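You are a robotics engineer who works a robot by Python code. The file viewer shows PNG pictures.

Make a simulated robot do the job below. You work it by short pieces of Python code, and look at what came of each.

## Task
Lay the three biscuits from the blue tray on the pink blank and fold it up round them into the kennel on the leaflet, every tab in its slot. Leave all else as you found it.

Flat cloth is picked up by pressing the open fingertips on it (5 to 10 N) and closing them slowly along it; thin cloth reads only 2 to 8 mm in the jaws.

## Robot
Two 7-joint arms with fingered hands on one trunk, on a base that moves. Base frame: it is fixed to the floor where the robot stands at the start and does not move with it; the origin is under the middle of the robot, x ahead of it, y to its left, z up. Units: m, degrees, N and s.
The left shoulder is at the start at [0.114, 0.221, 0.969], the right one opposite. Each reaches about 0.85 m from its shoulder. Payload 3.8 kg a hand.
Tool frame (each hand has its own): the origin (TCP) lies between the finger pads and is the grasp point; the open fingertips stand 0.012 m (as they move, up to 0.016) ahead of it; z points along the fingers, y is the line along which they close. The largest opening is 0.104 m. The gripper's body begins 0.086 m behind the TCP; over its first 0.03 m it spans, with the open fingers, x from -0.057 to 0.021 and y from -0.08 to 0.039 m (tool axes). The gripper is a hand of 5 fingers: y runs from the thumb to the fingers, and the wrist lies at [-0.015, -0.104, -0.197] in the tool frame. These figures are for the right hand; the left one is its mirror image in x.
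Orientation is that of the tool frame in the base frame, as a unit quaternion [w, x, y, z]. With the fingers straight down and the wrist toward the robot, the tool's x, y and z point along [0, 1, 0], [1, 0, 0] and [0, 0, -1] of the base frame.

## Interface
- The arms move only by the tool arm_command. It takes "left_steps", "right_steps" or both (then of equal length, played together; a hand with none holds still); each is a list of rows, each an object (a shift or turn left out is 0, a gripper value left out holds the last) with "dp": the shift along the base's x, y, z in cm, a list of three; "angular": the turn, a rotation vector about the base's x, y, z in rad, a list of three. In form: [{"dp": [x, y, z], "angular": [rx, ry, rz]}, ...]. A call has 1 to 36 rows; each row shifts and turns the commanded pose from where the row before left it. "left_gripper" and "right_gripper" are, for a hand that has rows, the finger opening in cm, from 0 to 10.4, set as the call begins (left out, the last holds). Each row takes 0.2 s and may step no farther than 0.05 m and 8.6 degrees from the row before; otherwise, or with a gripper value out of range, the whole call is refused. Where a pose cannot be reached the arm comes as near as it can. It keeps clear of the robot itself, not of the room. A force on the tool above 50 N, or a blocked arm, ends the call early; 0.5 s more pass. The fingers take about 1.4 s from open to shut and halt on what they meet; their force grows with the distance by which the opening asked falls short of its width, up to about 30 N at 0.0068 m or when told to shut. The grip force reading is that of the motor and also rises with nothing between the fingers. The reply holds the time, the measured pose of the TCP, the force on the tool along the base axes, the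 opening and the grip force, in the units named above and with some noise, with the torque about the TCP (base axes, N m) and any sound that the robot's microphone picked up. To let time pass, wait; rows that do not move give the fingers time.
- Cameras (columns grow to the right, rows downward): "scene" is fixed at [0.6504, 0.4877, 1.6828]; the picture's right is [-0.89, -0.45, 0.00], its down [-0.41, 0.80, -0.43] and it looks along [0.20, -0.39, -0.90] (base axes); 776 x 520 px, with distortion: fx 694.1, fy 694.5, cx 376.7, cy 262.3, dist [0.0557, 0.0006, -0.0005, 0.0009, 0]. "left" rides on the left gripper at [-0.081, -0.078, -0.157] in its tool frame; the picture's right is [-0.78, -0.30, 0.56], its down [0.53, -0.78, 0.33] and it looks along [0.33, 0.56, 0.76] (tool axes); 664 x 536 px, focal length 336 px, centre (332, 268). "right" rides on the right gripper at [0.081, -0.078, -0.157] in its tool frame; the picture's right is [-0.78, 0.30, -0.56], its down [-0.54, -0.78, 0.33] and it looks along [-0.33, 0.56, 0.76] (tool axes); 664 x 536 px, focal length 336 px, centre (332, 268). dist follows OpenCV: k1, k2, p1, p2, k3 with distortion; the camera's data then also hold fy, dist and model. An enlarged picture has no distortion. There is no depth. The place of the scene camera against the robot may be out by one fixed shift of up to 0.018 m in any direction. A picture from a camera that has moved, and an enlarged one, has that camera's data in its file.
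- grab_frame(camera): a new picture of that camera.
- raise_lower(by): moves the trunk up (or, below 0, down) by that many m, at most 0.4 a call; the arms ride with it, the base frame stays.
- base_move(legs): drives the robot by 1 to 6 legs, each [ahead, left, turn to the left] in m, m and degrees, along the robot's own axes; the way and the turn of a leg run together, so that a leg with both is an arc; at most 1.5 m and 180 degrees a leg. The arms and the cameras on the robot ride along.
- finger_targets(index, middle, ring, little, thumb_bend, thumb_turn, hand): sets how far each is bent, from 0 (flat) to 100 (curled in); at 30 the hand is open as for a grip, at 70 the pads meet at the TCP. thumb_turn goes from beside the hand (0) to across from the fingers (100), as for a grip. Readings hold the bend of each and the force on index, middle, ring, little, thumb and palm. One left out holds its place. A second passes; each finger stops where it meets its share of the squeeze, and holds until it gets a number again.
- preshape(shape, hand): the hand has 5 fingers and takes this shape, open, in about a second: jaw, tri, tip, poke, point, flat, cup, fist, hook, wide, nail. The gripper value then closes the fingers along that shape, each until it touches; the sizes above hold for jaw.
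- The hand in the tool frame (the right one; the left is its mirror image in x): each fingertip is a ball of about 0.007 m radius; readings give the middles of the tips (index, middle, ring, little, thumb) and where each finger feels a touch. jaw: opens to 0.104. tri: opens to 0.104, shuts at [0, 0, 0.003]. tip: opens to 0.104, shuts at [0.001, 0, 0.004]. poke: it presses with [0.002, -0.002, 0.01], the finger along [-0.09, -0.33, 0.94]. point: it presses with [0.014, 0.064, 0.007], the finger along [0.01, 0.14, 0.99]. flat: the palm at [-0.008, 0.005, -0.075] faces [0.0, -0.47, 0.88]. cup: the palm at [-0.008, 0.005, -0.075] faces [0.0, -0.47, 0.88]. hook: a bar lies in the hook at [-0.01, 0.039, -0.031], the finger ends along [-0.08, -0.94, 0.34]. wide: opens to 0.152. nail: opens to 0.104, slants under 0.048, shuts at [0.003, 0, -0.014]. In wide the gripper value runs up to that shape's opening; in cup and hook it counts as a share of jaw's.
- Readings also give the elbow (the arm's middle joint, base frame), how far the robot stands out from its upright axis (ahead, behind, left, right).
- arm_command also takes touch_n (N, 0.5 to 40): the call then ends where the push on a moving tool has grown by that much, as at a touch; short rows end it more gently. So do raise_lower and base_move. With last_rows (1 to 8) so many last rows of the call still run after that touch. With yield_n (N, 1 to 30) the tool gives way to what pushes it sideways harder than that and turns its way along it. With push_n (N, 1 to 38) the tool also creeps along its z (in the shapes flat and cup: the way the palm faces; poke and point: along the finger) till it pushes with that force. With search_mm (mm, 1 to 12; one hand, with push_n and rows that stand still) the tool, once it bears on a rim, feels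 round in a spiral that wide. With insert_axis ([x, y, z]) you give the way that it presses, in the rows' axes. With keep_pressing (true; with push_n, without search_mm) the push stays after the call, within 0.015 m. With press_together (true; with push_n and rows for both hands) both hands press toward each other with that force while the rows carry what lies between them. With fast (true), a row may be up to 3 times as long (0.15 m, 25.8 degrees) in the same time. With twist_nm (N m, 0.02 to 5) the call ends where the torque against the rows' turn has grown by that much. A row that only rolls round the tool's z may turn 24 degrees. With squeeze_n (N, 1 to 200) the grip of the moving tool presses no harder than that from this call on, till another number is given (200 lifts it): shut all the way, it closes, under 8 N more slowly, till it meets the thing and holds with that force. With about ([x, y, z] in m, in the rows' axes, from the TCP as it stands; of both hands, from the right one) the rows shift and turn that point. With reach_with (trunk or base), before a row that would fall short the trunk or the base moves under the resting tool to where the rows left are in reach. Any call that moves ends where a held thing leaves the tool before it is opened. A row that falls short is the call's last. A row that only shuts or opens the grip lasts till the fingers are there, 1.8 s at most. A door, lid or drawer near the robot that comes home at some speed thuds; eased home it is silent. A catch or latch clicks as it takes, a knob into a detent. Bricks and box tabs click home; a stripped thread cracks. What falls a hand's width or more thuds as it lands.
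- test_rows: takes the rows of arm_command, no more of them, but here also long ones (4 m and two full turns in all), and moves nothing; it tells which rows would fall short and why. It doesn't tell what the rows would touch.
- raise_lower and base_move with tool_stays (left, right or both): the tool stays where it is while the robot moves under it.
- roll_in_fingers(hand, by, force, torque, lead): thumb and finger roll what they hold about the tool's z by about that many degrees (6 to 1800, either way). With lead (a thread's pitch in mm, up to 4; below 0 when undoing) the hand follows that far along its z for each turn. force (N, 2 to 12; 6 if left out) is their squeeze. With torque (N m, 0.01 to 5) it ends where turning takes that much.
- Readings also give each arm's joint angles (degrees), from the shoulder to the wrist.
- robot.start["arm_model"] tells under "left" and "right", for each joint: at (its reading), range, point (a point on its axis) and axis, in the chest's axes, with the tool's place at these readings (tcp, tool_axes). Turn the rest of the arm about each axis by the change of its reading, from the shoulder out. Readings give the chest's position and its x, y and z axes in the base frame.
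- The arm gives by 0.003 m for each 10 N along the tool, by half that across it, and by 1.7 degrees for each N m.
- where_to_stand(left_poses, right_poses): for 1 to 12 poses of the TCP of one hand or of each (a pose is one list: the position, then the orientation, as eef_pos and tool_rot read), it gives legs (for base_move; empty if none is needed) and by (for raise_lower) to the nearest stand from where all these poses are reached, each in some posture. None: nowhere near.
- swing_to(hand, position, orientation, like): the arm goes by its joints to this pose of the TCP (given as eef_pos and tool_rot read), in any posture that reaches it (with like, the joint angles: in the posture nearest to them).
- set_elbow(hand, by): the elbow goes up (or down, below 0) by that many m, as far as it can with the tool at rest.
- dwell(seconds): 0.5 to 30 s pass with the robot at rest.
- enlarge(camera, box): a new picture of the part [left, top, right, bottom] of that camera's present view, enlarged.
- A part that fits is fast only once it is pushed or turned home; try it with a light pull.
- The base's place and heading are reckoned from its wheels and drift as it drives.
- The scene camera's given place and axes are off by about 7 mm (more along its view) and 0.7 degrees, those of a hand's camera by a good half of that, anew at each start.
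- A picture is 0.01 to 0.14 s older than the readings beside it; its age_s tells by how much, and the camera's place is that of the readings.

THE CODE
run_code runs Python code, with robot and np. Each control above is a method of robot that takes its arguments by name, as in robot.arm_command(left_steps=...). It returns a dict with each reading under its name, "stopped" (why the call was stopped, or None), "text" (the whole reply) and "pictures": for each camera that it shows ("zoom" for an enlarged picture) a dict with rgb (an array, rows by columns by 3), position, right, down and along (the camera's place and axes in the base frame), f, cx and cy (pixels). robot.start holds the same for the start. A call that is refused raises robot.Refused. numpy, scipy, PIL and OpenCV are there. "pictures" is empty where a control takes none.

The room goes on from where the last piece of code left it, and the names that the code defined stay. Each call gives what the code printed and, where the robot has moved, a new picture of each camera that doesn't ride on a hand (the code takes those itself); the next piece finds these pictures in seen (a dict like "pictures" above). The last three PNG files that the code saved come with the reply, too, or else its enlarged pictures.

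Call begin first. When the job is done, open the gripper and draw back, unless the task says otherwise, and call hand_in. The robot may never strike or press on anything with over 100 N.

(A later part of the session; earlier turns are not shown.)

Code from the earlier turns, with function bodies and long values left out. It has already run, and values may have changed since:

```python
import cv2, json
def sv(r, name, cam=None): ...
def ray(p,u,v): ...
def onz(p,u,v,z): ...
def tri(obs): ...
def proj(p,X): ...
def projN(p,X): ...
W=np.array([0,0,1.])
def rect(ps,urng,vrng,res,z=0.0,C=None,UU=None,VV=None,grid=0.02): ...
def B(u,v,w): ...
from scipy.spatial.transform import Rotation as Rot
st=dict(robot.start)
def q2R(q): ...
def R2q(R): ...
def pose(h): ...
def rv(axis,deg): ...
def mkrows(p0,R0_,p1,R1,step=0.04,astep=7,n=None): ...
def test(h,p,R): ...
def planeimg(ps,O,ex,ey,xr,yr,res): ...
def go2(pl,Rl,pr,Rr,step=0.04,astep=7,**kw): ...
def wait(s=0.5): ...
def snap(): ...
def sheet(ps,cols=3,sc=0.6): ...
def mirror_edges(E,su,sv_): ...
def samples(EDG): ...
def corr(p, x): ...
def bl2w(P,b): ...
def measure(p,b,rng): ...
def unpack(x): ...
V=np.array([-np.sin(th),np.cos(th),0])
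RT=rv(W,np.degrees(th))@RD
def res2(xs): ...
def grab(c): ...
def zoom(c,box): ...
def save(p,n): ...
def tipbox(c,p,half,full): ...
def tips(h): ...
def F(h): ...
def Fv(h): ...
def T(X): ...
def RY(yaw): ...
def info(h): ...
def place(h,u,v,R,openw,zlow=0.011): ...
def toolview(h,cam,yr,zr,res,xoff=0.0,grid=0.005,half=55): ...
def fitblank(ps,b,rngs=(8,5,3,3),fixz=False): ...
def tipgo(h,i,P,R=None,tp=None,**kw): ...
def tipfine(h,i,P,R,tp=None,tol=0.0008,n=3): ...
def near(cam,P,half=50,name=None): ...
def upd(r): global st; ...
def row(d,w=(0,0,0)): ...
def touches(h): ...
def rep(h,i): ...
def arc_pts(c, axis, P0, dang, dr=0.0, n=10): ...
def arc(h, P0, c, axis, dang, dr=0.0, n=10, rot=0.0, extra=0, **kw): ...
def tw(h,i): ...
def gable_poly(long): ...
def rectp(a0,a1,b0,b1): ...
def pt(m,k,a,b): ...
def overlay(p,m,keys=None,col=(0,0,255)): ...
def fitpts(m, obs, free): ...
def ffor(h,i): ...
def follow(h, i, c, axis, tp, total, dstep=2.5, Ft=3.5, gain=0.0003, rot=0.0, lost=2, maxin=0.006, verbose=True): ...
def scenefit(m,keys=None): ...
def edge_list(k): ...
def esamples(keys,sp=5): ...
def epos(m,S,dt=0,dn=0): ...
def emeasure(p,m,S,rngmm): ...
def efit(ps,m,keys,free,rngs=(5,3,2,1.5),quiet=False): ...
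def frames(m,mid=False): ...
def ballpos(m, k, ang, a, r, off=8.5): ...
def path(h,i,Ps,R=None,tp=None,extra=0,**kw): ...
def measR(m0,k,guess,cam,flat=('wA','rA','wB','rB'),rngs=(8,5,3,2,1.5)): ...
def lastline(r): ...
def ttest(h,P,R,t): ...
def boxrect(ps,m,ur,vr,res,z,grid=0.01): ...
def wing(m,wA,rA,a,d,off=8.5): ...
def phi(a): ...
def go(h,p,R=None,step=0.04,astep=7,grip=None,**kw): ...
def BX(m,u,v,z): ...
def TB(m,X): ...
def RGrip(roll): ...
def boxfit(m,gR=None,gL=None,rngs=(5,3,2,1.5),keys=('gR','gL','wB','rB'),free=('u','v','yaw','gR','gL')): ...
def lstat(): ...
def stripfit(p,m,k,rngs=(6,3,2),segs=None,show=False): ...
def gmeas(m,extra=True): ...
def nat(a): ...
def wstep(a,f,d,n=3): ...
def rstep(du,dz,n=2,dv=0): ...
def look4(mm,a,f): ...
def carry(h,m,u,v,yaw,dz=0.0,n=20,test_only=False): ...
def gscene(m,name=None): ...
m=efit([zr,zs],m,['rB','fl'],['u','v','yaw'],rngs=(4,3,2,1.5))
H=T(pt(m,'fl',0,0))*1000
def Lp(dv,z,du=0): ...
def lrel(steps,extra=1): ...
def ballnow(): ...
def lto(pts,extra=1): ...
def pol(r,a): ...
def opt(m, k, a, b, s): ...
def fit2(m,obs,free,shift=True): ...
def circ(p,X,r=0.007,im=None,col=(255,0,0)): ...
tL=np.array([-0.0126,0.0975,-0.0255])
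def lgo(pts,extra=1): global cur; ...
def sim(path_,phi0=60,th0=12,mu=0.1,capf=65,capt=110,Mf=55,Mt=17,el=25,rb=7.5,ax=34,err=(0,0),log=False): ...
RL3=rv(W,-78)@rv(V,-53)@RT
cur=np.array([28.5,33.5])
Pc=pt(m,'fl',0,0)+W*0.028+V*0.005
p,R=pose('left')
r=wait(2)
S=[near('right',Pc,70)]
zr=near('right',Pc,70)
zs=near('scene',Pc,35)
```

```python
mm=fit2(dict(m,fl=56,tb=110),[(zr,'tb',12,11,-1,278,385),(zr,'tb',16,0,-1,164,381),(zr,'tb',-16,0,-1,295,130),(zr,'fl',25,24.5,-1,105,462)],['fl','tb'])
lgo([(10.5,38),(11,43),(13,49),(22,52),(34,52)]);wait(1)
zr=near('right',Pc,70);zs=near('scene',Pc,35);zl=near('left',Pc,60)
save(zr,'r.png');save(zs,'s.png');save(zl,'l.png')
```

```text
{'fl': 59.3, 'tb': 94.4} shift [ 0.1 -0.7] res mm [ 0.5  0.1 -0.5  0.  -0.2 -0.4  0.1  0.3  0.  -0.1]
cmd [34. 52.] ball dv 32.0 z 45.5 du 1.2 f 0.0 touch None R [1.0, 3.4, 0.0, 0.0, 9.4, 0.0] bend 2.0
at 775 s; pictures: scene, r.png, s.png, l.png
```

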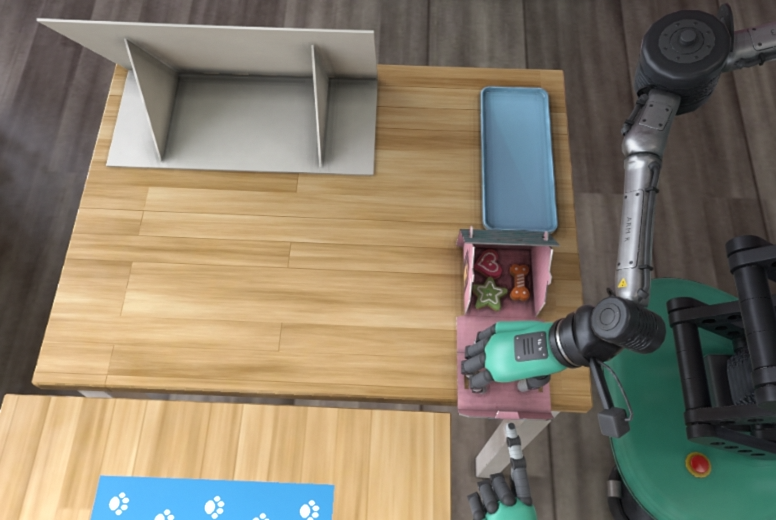

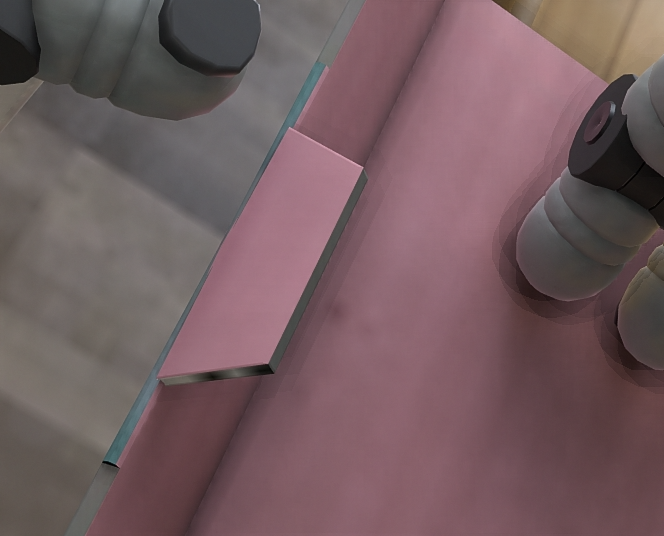

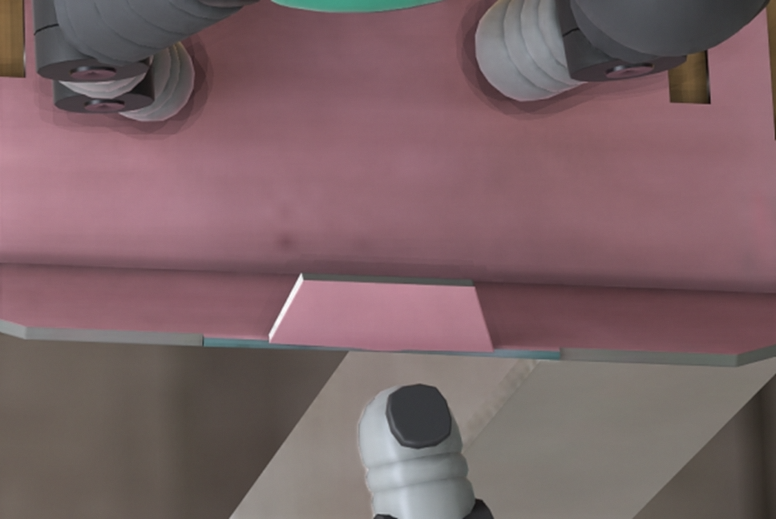

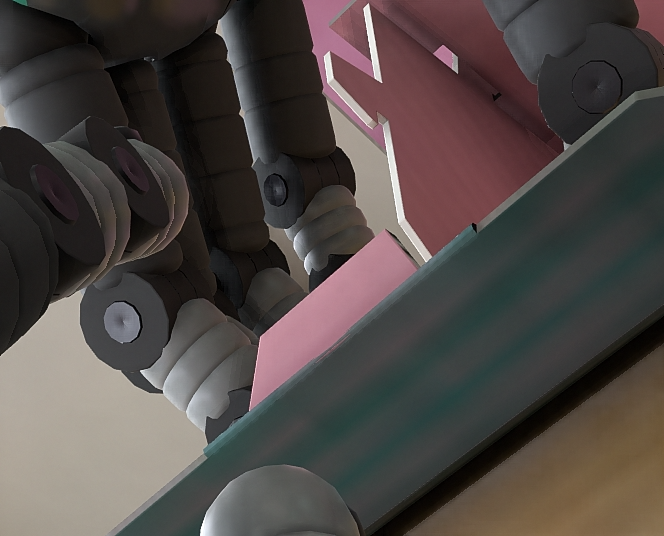

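```python
obs=[(zr,'tb',12,11,-1,269,364),(zr,'tb',16,0,-1,159,377),(zr,'tb',-16,0,-1,290,128),(zr,'tb',-12,11,-1,362,168),(zr,'fl',25,24.5,-1,103,461),(zr,'fl',25,24.5,1,119,467),
(zl,'tb',12,11,-1,386,229),(zl,'tb',-12,11,-1,259,337),(zl,'tb',16,0,-1,420,268),(zl,'tb',-16,0,-1,250,410),(zl,'fl',50.4,24.5,-1,662,90),
(zs,'tb',12,11,-1,474,286),(zs,'tb',-12,11,-1,302,280),(zs,'tb',16,0,-1,494,350),(zs,'tb',-16,0,-1,271,343),(zs,'fl',50.4,24.5,1,737,354),(zs,'fl',-50.4,24.5,1,25,325)]
mm=fit2(dict(m,fl=56,tb=80),obs,['fl','tb'])
mm=fit2(dict(m,fl=56,tb=80),obs,['fl','tb','v','u'],shift=False)
save(overlay(zs,mm,['rB','fl','tb']),'s.png');save(overlay(zr,mm,['rB','fl','tb']),'r.png')
```

```text
{'fl': 45.5, 'tb': 86.7} shift [-5.1 -2.1 -0.6  1.1 -0.4  3.4] res mm [-0.  -0.2 -0.6  0.1 -0.3 -0.2  0.2 -0.1  0.2  0.2  0.4  0.1  0.4 -0.5  0.4 -0.4  0.5 -0.  -0.   0.3 -1.3  0.7  0.1 -0.   0.2 -0.1  0.1  0.4 -0.5  0.2  0.3
 -0.3 -0.2 -0.1 -0.8 -0.3 -0.1  0.2 -0.1  0.5]
{'fl': 49.8, 'tb': 81.7, 'v': -20.6, 'u': -136.0} shift [] res mm [-1.2 -0.6 -1.7 -0.3 -1.4 -0.6 -1.  -0.5 -0.9 -0.2 -0.7 -0.3  0.6 -1.   0.9 -1.1  0.9 -0.5  0.6 -0.4 -1.4  0.5 -0.4 -0.9 -0.3 -1.  -0.4 -0.6 -1.  -0.8 -0.3
 -1.3 -0.7 -1.1]
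at 775 s; pictures: s.png, r.png
```

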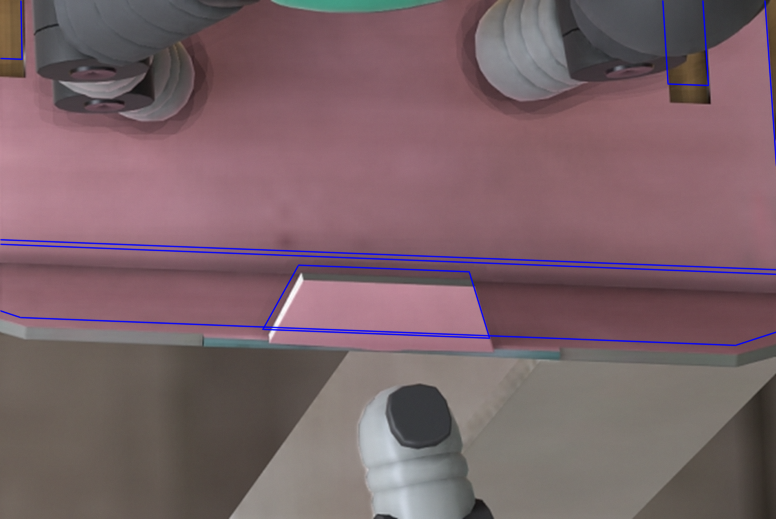

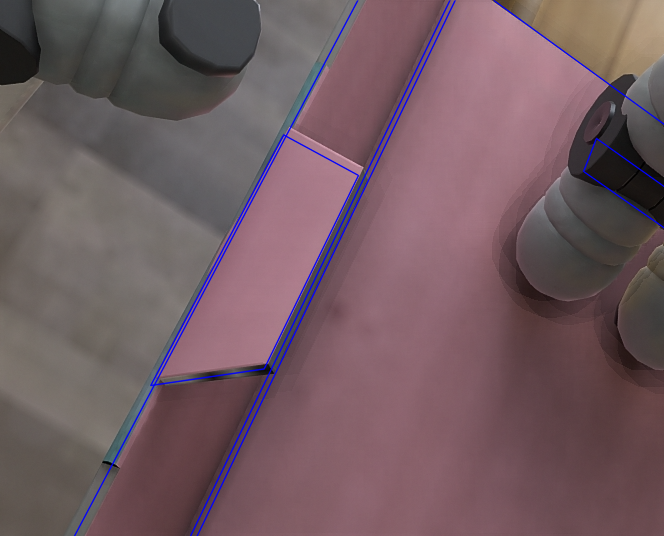

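```python
m.update(fl=55,tb=77)
RL4=rv(W,-84)@rv(V,-20)@RT
tL=np.array([-0.0115,0.0958,-0.0232])
tipgo('left',0,Lp(25,52),RL4,tp=tL,step=0.02)
path('left',0,[Lp(18,49),Lp(12,46),Lp(6,43),Lp(3,40)],RL4,tp=tL,extra=2)
cur=np.array([3.,40.]);lrel([(0,0)])
S=[near('right',Pc,70)]
for q in ((1.5,36),(0,33),(-1.8,30),(-2.5,27),(-2.5,24)):
    lgo([(cur+np.array(q))/2,q]);S.append(near('right',Pc,70))
sheet(S,3,0.6).save('r.png')
```

```text
ball dv 3.7 z 37.5 du 0.7 f 0.0 touch None R [1.0, 3.4, 0.0, 0.0, 9.6, 0.0] bend 2.0
cmd [ 1.5 36. ] ball dv 1.6 z 33.5 du 0.0 f 0.1 touch None R [1.1, 3.3, 0.0, 0.1, 9.6, 0.0] bend 2.0
cmd [ 0. 33.] ball dv -1.5 z 33.8 du 0.7 f 0.0 touch None R [1.0, 3.3, 0.0, 0.1, 9.9, 0.0] bend 1.0
cmd [-1.8 30. ] ball dv -1.9 z 27.5 du 0.7 f 0.8 touch [-0.3  7.4 25. ] R [0.9, 3.3, 0.0, 0.0, 9.7, 0.0] bend 2.0
cmd [-2.5 27. ] ball dv -5.6 z 27.5 du 0.4 f 0.5 touch [-0.1  8.9 27.8] R [1.1, 3.4, 0.0, 0.1, 9.6, 0.1] bend 0.0
cmd [-2.5 24. ] ball dv -5.5 z 31.6 du 0.6 f 0.2 touch None R [1.0, 3.4, 0.0, 0.1, 9.6, 0.0] bend 0.0
at 785 s; pictures: scene, r.png
```

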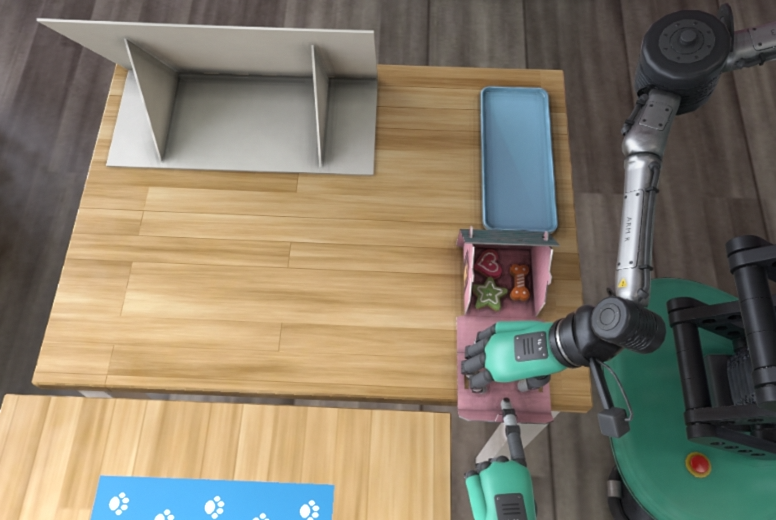

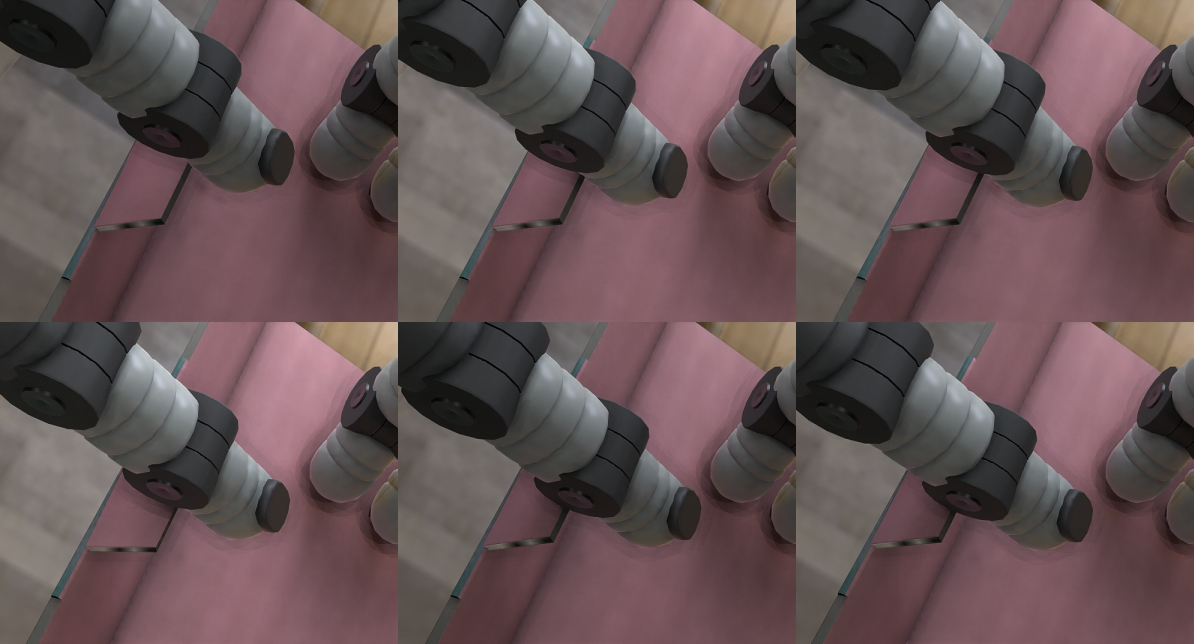

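```python
lgo([(-2,30),(0,38),(4,46),(15,54),(35,60),(55,65)])
upd(robot.preshape(shape='point',hand='left'));wait(1)
tP=np.array(st['left_fingertips'][0]);print(tP,st['left_bend'],st['left_fingertips'][4])
RP=rv(W,-84)@rv(V,-42)@RT
print([ttest('left',Lp(*q),RP,tP) for q in((45,60),(8,36),(6,22))])
tipgo('left',0,Lp(45,62),RP,tp=tP,step=0.02)
path('left',0,[Lp(35,56),Lp(25,50),Lp(17,45),Lp(12,41)],RP,tp=tP,extra=2)
cur=np.array([12.,41.]);lrel([(0,0)])
p,R=pose('left');Xb=p+R@tP
zr=near('right',Pc,70);zs=near('scene',Pc,35);zl=near('left',Pc,60)
for z_,n in((zr,'r.png'),(zl,'l.png'),(zs,'s.png')): save(circ(z_,Xb,0.0065,im=overlay(z_,m,['rB','fl','tb'])),n)
```

```text
cmd [55. 65.] ball dv 54.6 z 63.2 du -0.0 f 0.0 touch None R [1.0, 3.5, 0.0, 0.0, 9.5, 0.1] bend 2.0
[-0.015   0.0631  0.0002] [29.0, 100.0, 100.0, 100.0, 99.0, 87.0] [-0.0182, 0.0309, -0.0271]
['every row is in reach', 'every row is in reach', 'every row is in reach']
ball dv 12.7 z 42.1 du 0.1 f 0.0 touch None R [1.0, 3.4, 0.0, 0.1, 9.7, 0.0] bend 29.0
at 792 s; pictures: scene, r.png, l.png, s.png
```

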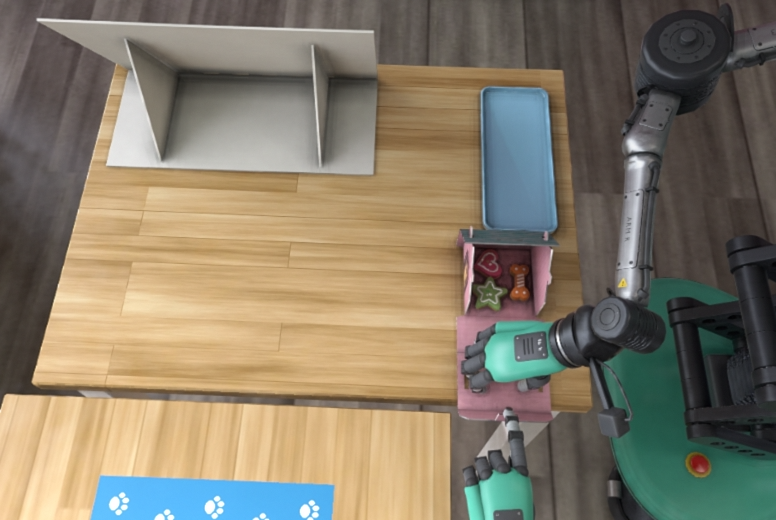

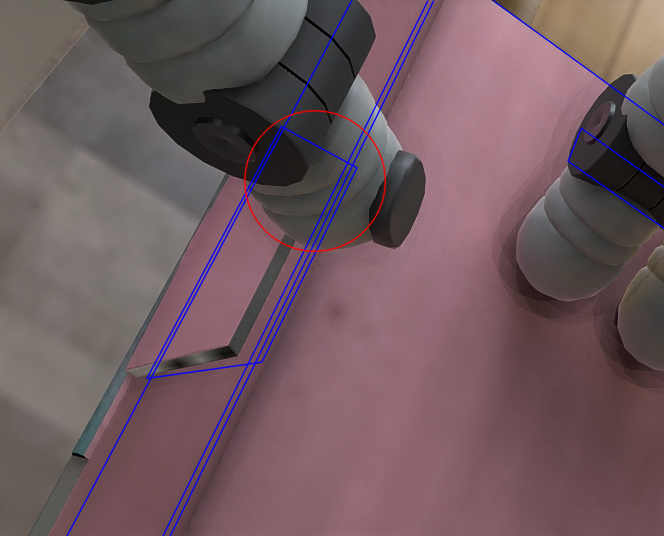

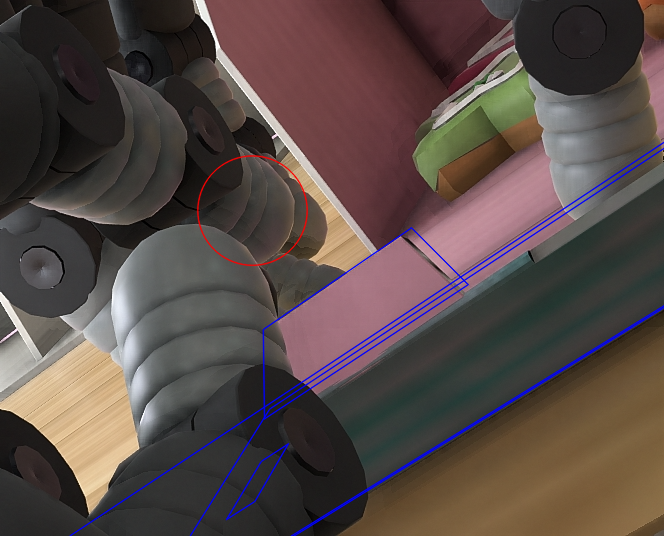

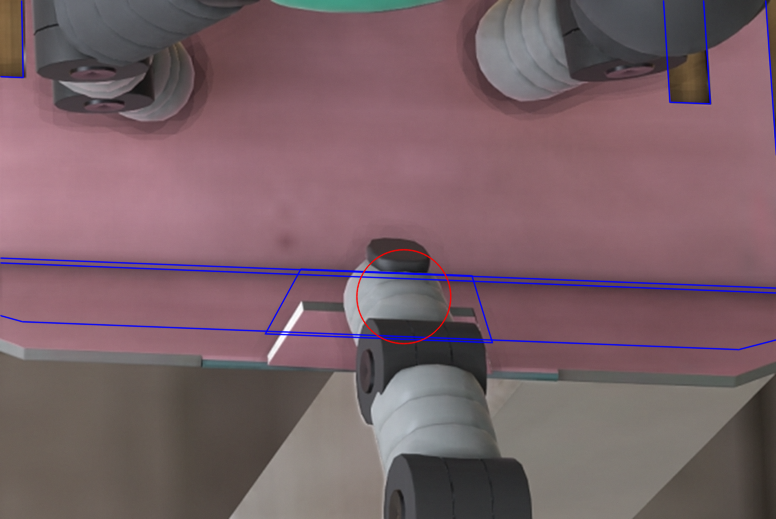

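```python
cur=np.array([11.3,42.])
S=[]
for q in ((14,37),(13.3,34.3),(8.4,33),(4.3,30),(2.9,27),(3,24.5)):
    lgo([(cur+np.array(q))/2,q]);S.append(near('right',Pc,70))
sheet(S,3,0.6).save('r.png')
```

```text
cmd [14. 37.] ball dv 14.1 z 34.9 du 0.1 f 0.0 touch None R [1.1, 3.5, 0.0, 0.1, 9.3, 0.0] bend 29.0
cmd [13.3 34.3] ball dv 14.6 z 33.9 du -0.9 f 0.0 touch None R [1.0, 3.5, 0.0, 0.0, 9.7, 0.0] bend 29.0
cmd [ 8.4 33. ] ball dv 9.1 z 31.9 du -0.2 f 0.3 touch [ 0.4  8.3 25.4] R [1.1, 3.5, 0.1, 0.1, 9.6, 0.1] bend 29.0
cmd [ 4.3 30. ] ball dv 5.1 z 29.9 du -0.4 f 0.7 touch [ 0.6  4.1 24.2] R [0.9, 3.4, 0.0, 0.1, 9.8, 0.0] bend 28.0
cmd [ 2.9 27. ] ball dv 3.5 z 28.3 du -0.1 f 1.2 touch [ 0.6  5.1 22.6] R [0.9, 3.3, 0.0, 0.0, 9.7, 0.0] bend 28.0
cmd [ 3.  24.5] ball dv 2.7 z 23.6 du -0.6 f 1.9 touch [-0.2  4.5 17.7] R [0.9, 3.3, 0.1, 0.0, 9.6, 0.0] bend 29.0
at 798 s; pictures: scene, r.png
```

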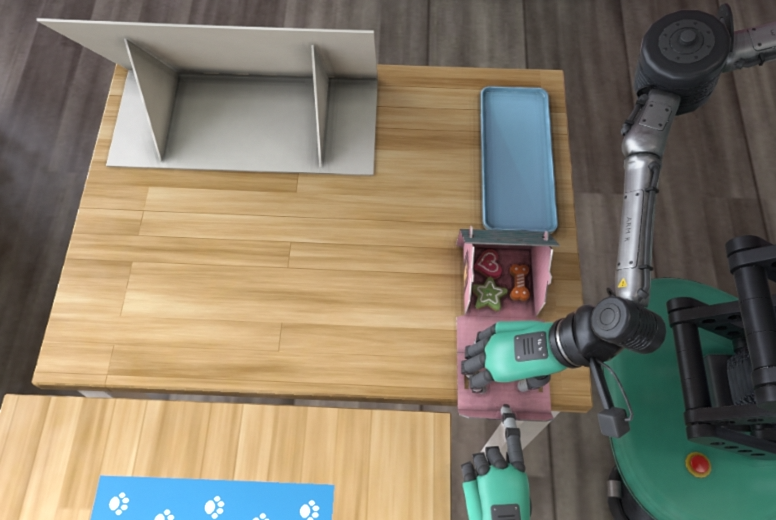

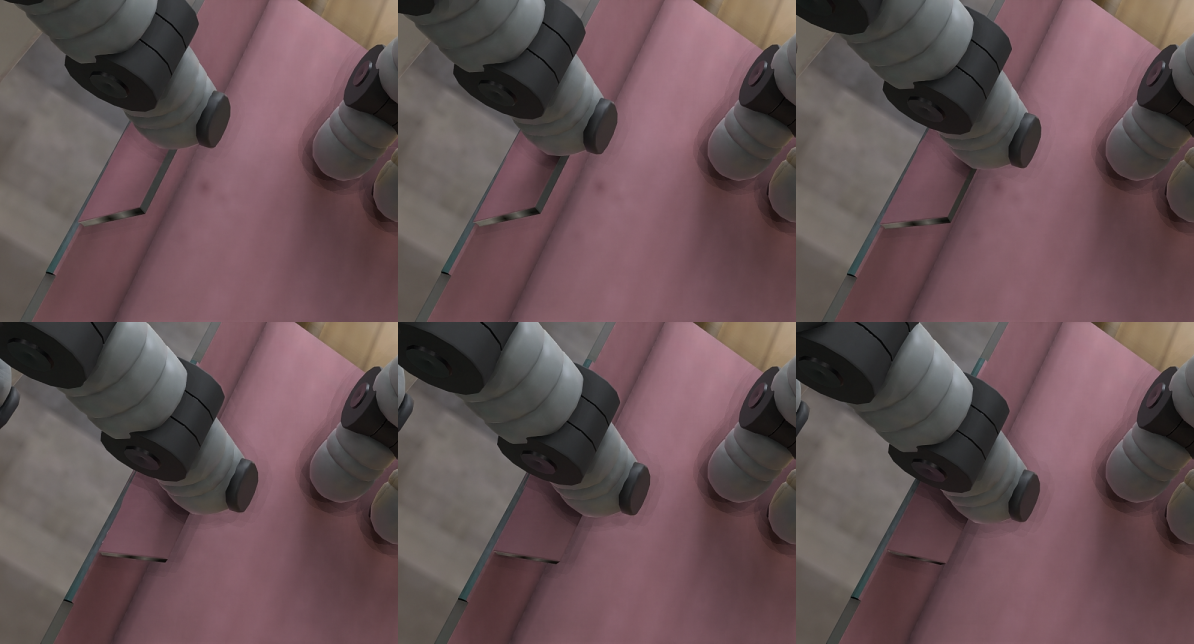

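```python
mm=fit2(dict(m,fl=54,tb=140),[(S[-1],'tb',12,11,-1,(944-796)/.6,(562-322)/.6),(S[-1],'tb',16,0,-1,(891-796)/.6,(551-322)/.6),(S[-1],'fl',25,24.5,-1,(851-796)/.6,(597-322)/.6)],['fl','tb'],shift=False)
save(near('right',Pc,70),'r0.png')
lgo([(3,27),(3.5,30),(4,33),(5,37),(7,42),(12,48),(25,54),(40,58)]);wait(1)
zr=near('right',Pc,70);zs=near('scene',Pc,35);zl=near('left',Pc,60)
save(zr,'r.png');save(zs,'s.png')
```

```text
{'fl': 57.0, 'tb': 145.5} shift [] res mm [-0.1 -0.  -0.1 -0.7  0.5 -0.5]
cmd [40. 58.] ball dv 41.6 z 58.4 du 1.4 f 0.0 touch None R [1.0, 3.3, 0.0, 0.1, 9.7, 0.1] bend 28.0
at 802 s; pictures: scene, r0.png, r.png, s.png
```

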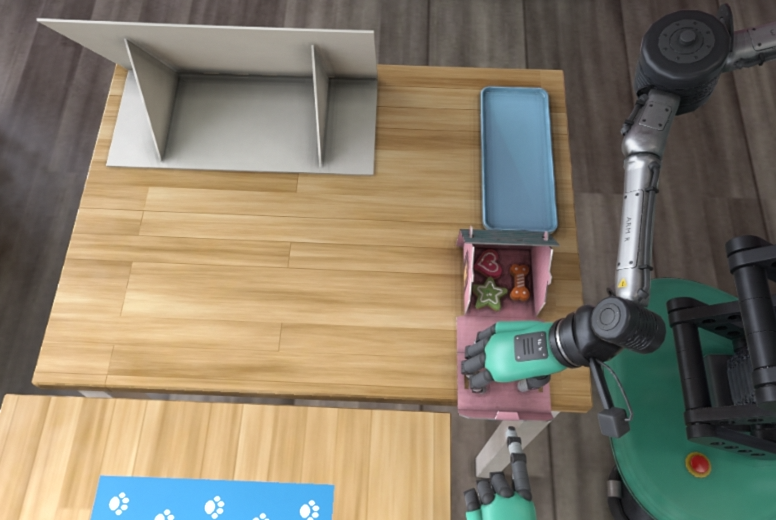

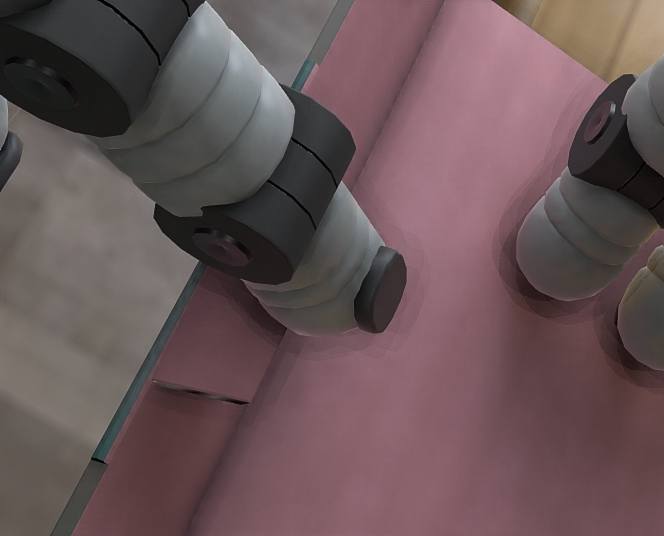

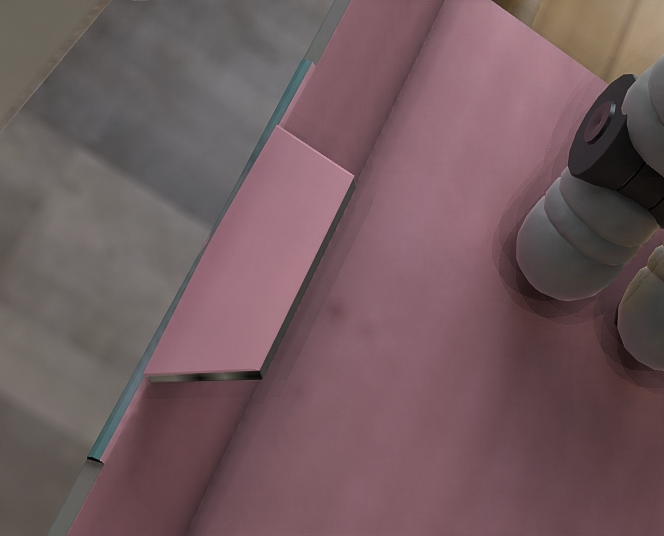

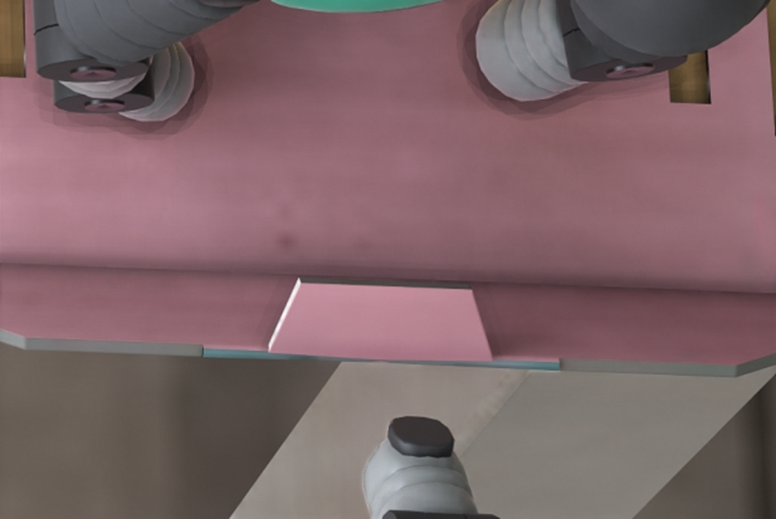

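```python
obs=[(zr,'tb',12,11,-1,259,371),(zr,'tb',16,0,-1,145,375),(zr,'tb',-16,0,-1,278,125),(zr,'tb',-12,11,-1,353,176),(zr,'fl',25,24.5,-1,87,457),(zr,'fl',25,24.5,1,103,463)]
obs2=[(zs,'tb',12,11,-1,472,289),(zs,'tb',-12,11,-1,300,283),(zs,'tb',16,0,-1,492,359),(zs,'tb',-16,0,-1,270,352),(zs,'fl',50.4,24.5,1,736,365),(zs,'fl',-50.4,24.5,1,25,338)]
mm=fit2(dict(m,fl=56,tb=80),obs,['fl','tb'],shift=False)
mm=fit2(dict(m,fl=56,tb=80),obs2,['fl','tb'],shift=False)
mm=fit2(dict(m,fl=56,tb=80),obs+obs2,['fl','tb'])
```

```text
{'fl': 54.6, 'tb': 97.5} shift [] res mm [ 0.5 -0.1 -0.4 -0.8 -0.1 -1.2  0.5  0.1  0.1 -0.6  0.4 -0.6]
{'fl': 50.3, 'tb': 91.4} shift [] res mm [-0.2  0.  -0.1 -0.1  0.2  0.5 -0.6  0.3  0.2 -0.3 -0.5 -0.5]
{'fl': 50.1, 'tb': 93.3} shift [-1.7 -1.3 -0.2  0. ] res mm [ 0.1 -0.1 -0.6  0.  -0.3 -0.3  0.3 -0.   0.1  0.2  0.4  0.2 -0.1 -0.1  0.1 -0.2  0.4  0.6 -0.4  0.3  0.4 -0.3 -0.3 -0.4 -0.3 -0.2 -0.   0. ]
at 802 s; pictures: none, as the robot has not moved
```

```python
m.update(fl=50,tb=93)
lgo([(60,60),(80,62),(100,64)])
r=upd(robot.arm_command(right_steps=[{}]*6,push_n=6));info('right')
r=upd(robot.arm_command(right_steps=[row(V*0.0015)]*9+[{}],push_n=6));info('right')
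r=upd(robot.arm_command(right_steps=[row(W*0.0005-V*0.0002)]*6+[{}]));info('right')
r=upd(robot.arm_command(right_steps=[row(W*0.004)]*3+[row(W*0.015)]*4+[{}]));info('right')
for yw in(0,10,20):
    print(yw,[ttest('right',BX(m,21.3,50.4,96)+V*0.012,rv(W,yw)@rv(V,-pt_)@RT,[0.015,0.063,0])[:60] for pt_ in(20,30,40,50)])
for yw in(-84,-76,-68):
    print(yw,[ttest('left',B(-0.137,0.175,-0.009),rv(W,yw)@rv(V,-pt_)@RT,tP)[:60] for pt_ in(50,58,66)])
```

```text
cmd [100.  64.] ball dv 100.6 z 64.0 du 1.4 f 0.1 touch None R [1.1, 3.4, 0.0, 0.0, 9.4, 0.0] bend 28.0
right tcp [-137.4  140.2   13.8] F [0.6 0.6 5.6] w 0.0422 ff [0.3, 0.8, 0.0, 0.0, 5.2, 0.0] t 804.1
right tcp [-137.4  153.1   13.8] F [ 0.1 -1.7  5.1] w 0.0433 ff [0.4, 0.5, 0.1, 0.0, 4.5, 0.0] t 806.3
right tcp [-135.7  152.1   13.7] F [0.4 0.7 0.9] w 0.0457 ff [0.1, 0.5, 0.1, 0.0, 0.0, 0.0] t 808.3
right tcp [-137.4  153.1   84.8] F [-0.5  0.   0.1] w 0.0453 ff [0.0, 0.0, 0.0, 0.0, 0.0, 0.0] t 810.1
0 ['every row is in reach', 'every row is in reach', 'every row is in reach', 'every row is in reach']
10 ['every row is in reach', 'every row is in reach', 'every row is in reach', 'every row is in reach']
20 ['every row is in reach', 'every row is in reach', 'every row is in reach', 'every row is in reach']
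-84 ['every row is in reach', 'left hand would fall short: row 3 (row 3: the arm is stretch', 'left hand would fall short: row 2, 3, 4 (row 2: the arm is s']
-76 ['every row is in reach', 'every row is in reach', 'left hand would fall short: row 4 (row 4: the arm is stretch']
-68 ['every row is in reach', 'every row is in reach', 'every row is in reach']
at 810 s; pictures: scene
```

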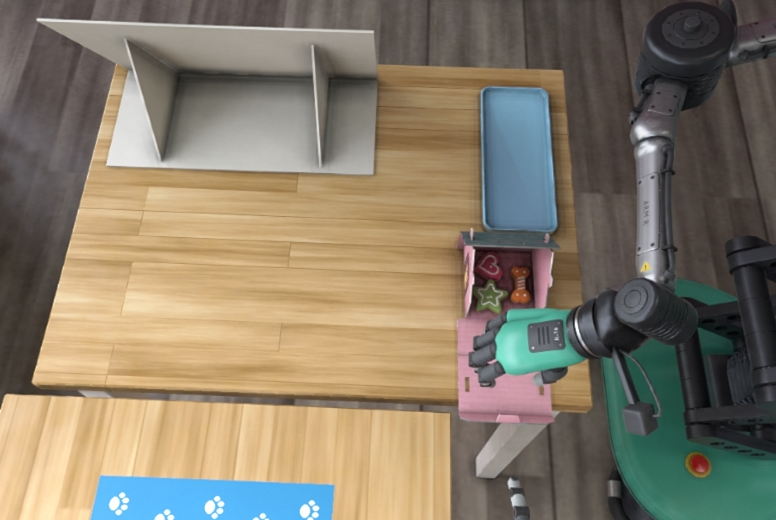

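```python
go('right',B(-0.17,0.13,0.17),RT)
upd(robot.preshape(shape='point',hand='right'));wait(1)
tR=np.array(st['right_fingertips'][0]);print(tR,st['right_fingertips'][1],st['right_fingertips'][4])
RN=rv(V,-38)@RT
tipgo('right',0,B(-0.215,0.02,0.15),RN,tp=tR)
m.update(v=m['v']+5)
z=zoom('scene',[420,200,640,460])
m=efit([z],m,['wB','rB'],['u','yaw'],rngs=(5,3,2,1.5))
save(overlay(z,m),'z.png');save(grab('right'),'r.png')
```

```text
[ 0.0145  0.0625 -0.0004] [-0.0104, -0.0066, -0.0571] [0.0175, 0.0307, -0.0265]
{'u': -136.9, 'yaw': 90.37} n [48] med mm 0.12
at 816 s; pictures: scene, z.png, r.png
```

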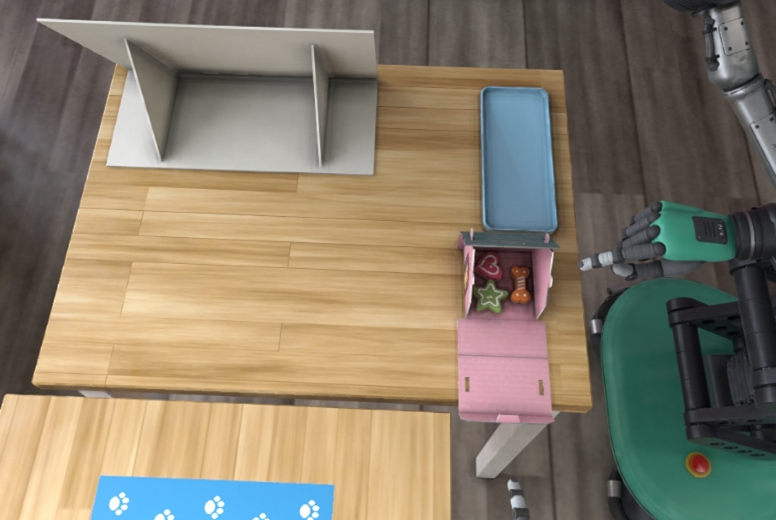

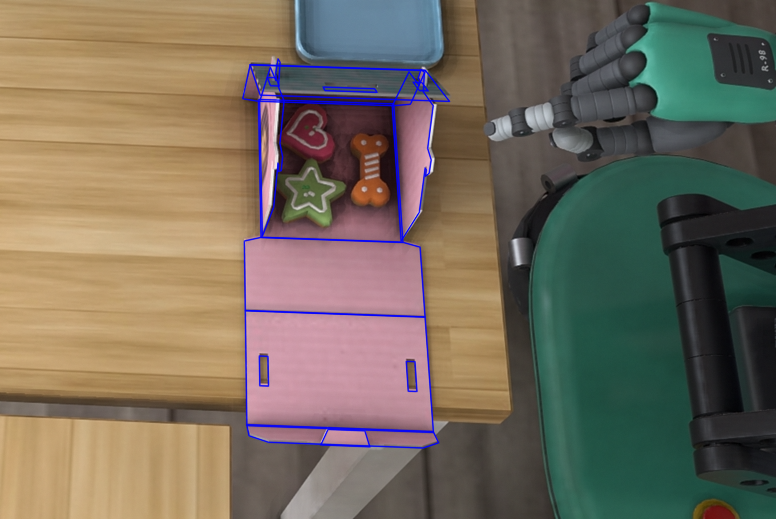

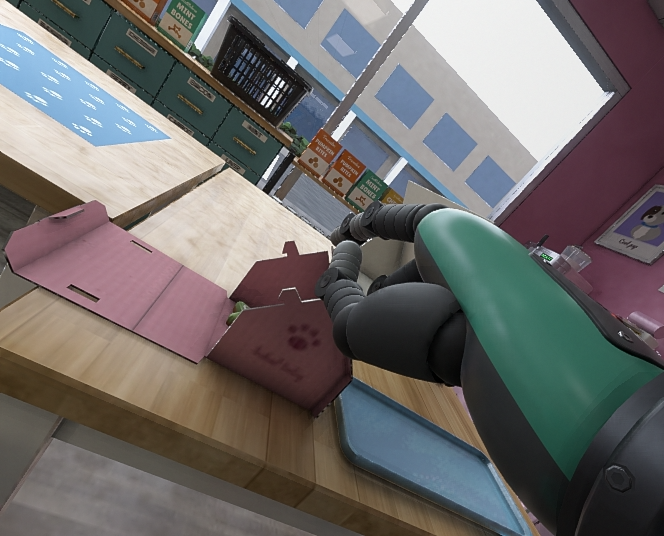

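```python
c=proj(grab('scene'),pt(m,'rB',0,30));z=zoom('scene',[c[0]-60,c[1]-40,c[0]+60,c[1]+40])
def slotc(z,m,k,s):
    im=z['rgb'].astype(float);c=proj(z,pt(m,k,s*50.25,42.6));x,y=int(c[0]),int(c[1])
    w=im[y-75:y+75,x-28:x+28];mask=(w[...,2]<w[...,1]-8)
    n,lab,stt,cen=cv2.connectedComponentsWithStats(mask.astype(np.uint8));i=1+np.argmax(stt[1:,4])
    return cen[i]+[x-28,y-75],stt[i]
for s in(1,-1):
    c_,s_=slotc(z,m,'rB',s);X=onz(z,c_[0],c_[1],0.741);print(s,s_,TB(m,X).round(1))
save(overlay(z,m),'z.png')
zr=near('right',BX(m,21,50,88),45);save(overlay(zr,m,['gL','gR']),'r.png')
```

```text
1 [  13   23   31   96 2491] [151.5  50.4   1. ]
-1 [  16   23   28   96 2538] [151.4 -49.9   1. ]
at 816 s; pictures: z.png, r.png
```

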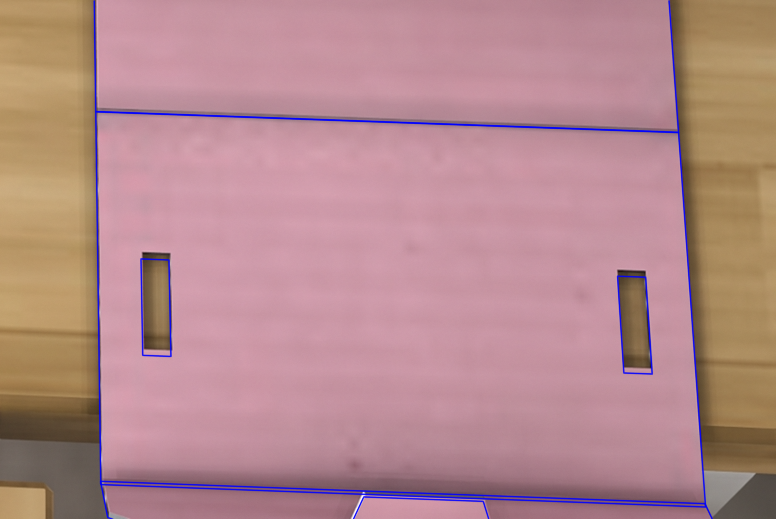

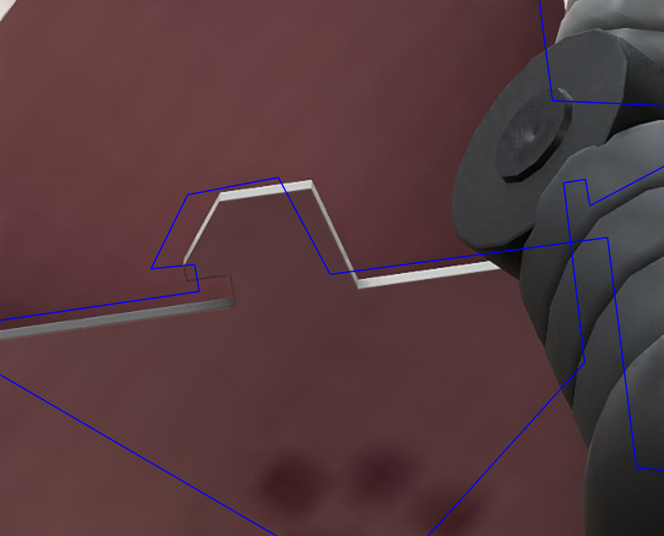

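```python
m['v']-=1.3
m=dict(m,**{k:v for k,v in gscene(m).items() if k in('gR','gL')});print(m)
tipgo('right',0,BX(m,22.4,54,125),RN,tp=tR,step=0.02)
path('right',0,[BX(m,22.4,52.4,z_) for z_ in(119,114,109,105,102)],RN,tp=tR,extra=2)
p,R=pose('right');Xb=p+R@tR;print(TB(m,Xb),TB(m,tips('right')[0]))
zr=near('right',BX(m,21,50,92),45);zs=near('scene',BX(m,21,50,92),30);zl=near('left',BX(m,21,50,92),40)
for z_,n in((zr,'r.png'),(zl,'l.png'),(zs,'s.png')): save(circ(z_,Xb,0.0065,im=overlay(z_,m,['gL'])),n)
```

```text
gR strip 90.16 n 15 med 0.06 width 2.0
gL strip 88.38 n 15 med 0.02 width 2.0
{'u': -136.90039772214055, 'v': -14.186784574377263, 'yaw': 90.37204197006987, 'gR': 90.15693612948125, 'gL': 88.37704023770384, 'wA': 89.0, 'rA': 44.5, 'wB': 0.0, 'rB': 0.0, 'fl': 50, 'tb': 93, 'z': 1.9, 'hd': 1.0}
[ 23.8869  53.0223 102.2899] [ 23.8869  53.0223 102.2899]
at 818 s; pictures: scene, r.png, l.png, s.png
```

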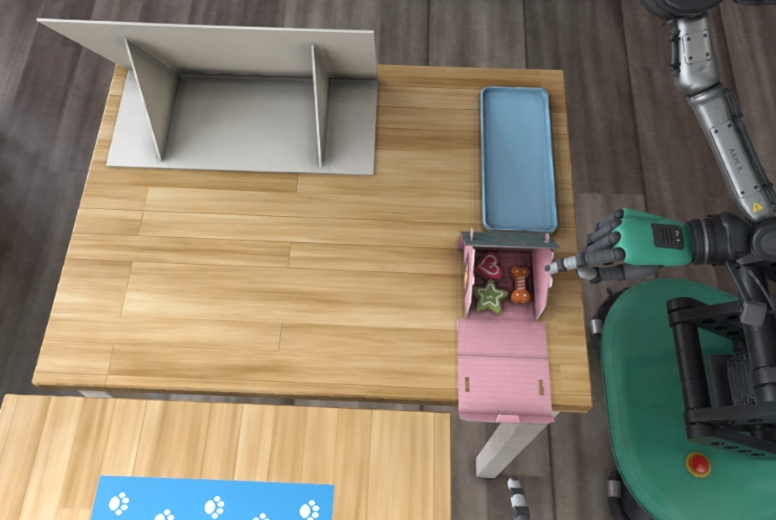

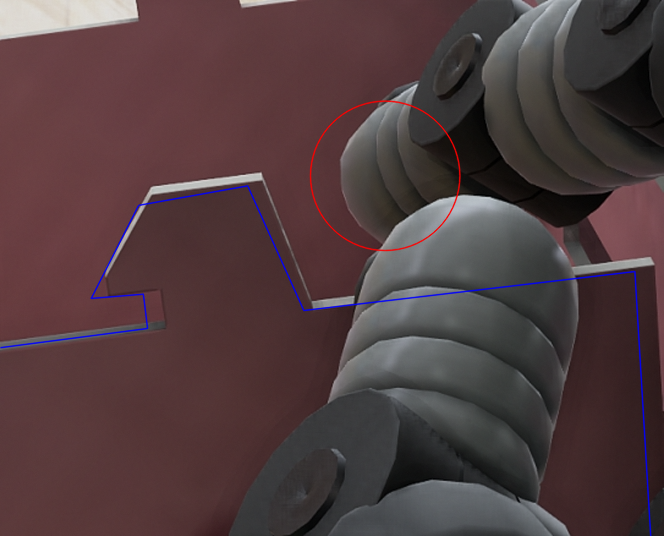

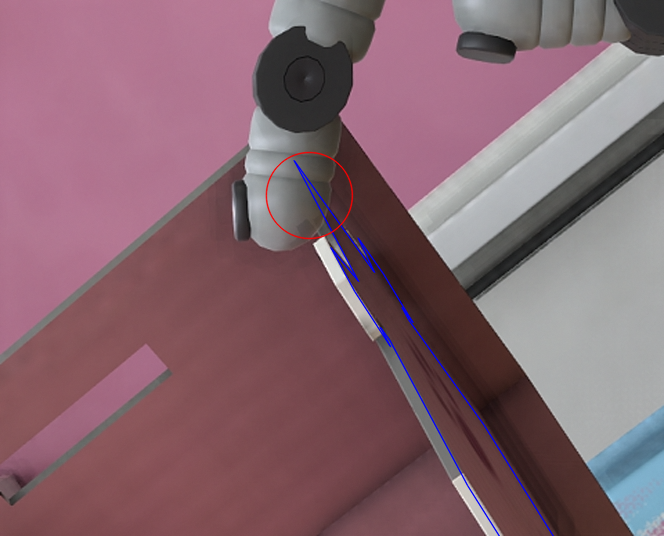

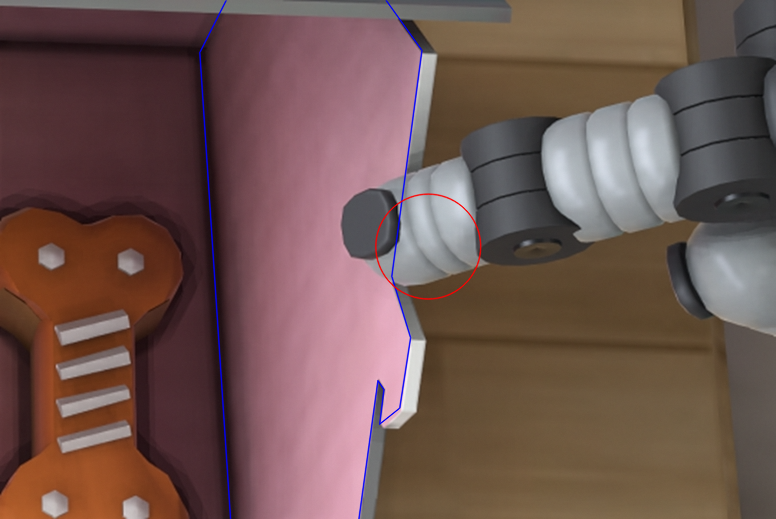

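```python
def bdir(du,dv,dz):
    f=frames(m)['base'];return (f[1]*du+f[2]*dv+W*dz)/1000
def mv(h,steps,extra=1,i=0,**kw):
    r=upd(robot.arm_command(**{h+'_steps':[row(bdir(*s)) for s in steps]+[{}]*extra},**kw))
    c=tw(h,i)
    print(h[0],'tip',TB(m,tips(h)[i]).round(1),'f',ffor(h,i),'touch',None if c is None else TB(m,c).round(1),'| other',st[('left' if h=='right' else 'right')+'_finger forces']);return r
mv('right',[(0,1.7,0),(0,1.7,0)])
for k in range(10):
    mv('right',[(0,0,-0.6)]*2)
    if ffor('right',0)>2.6: break
mz=gscene(m,'s.png');save(near('left',BX(m,21,50,92),40),'l.png')
```

```text
r tip [ 22.7  55.8 101.8] f 0.0 touch None | other [0.0, 0.0, 0.0, 0.0, 0.1, 0.0]
r tip [ 22.7  54.8 101.2] f 0.0 touch None | other [0.0, 0.1, 0.1, 0.0, 0.1, 0.1]
r tip [23.1 55.2 99.4] f 0.0 touch None | other [0.0, 0.0, 0.1, 0.0, 0.0, 0.1]
r tip [23.3 55.3 99.5] f 0.0 touch None | other [0.1, 0.1, 0.1, 0.1, 0.1, 0.1]
r tip [22.2 55.1 96.3] f 0.1 touch None | other [0.0, 0.0, 0.0, 0.0, 0.0, 0.0]
r tip [21.4 54.  96.2] f 0.5 touch [16.9 54.5 91.8] | other [0.0, 0.0, 0.1, 0.0, 0.0, 0.0]
r tip [22.9 55.7 95.9] f 1.2 touch [18.1 55.6 91.9] | other [0.0, 0.1, 0.0, 0.0, 0.0, 0.0]
r tip [20.7 55.2 94.7] f 1.8 touch [17.1 55.3 89.7] | other [0.0, 0.0, 0.0, 0.0, 0.0, 0.0]
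r tip [22.2 54.6 95.1] f 2.5 touch [20.4 55.3 91.5] | other [0.0, 0.0, 0.1, 0.0, 0.1, 0.1]
r tip [22.6 56.3 95.2] f 4.5 touch [21.6 54.7 90. ] | other [0.1, 0.0, 0.1, 0.0, 0.0, 0.0]
gR strip 89.86 n 15 med 0.12 width 2.0
gL strip 88.69 n 12 med 0.01 width 1.4
at 826 s; pictures: scene, s.png, l.png
```

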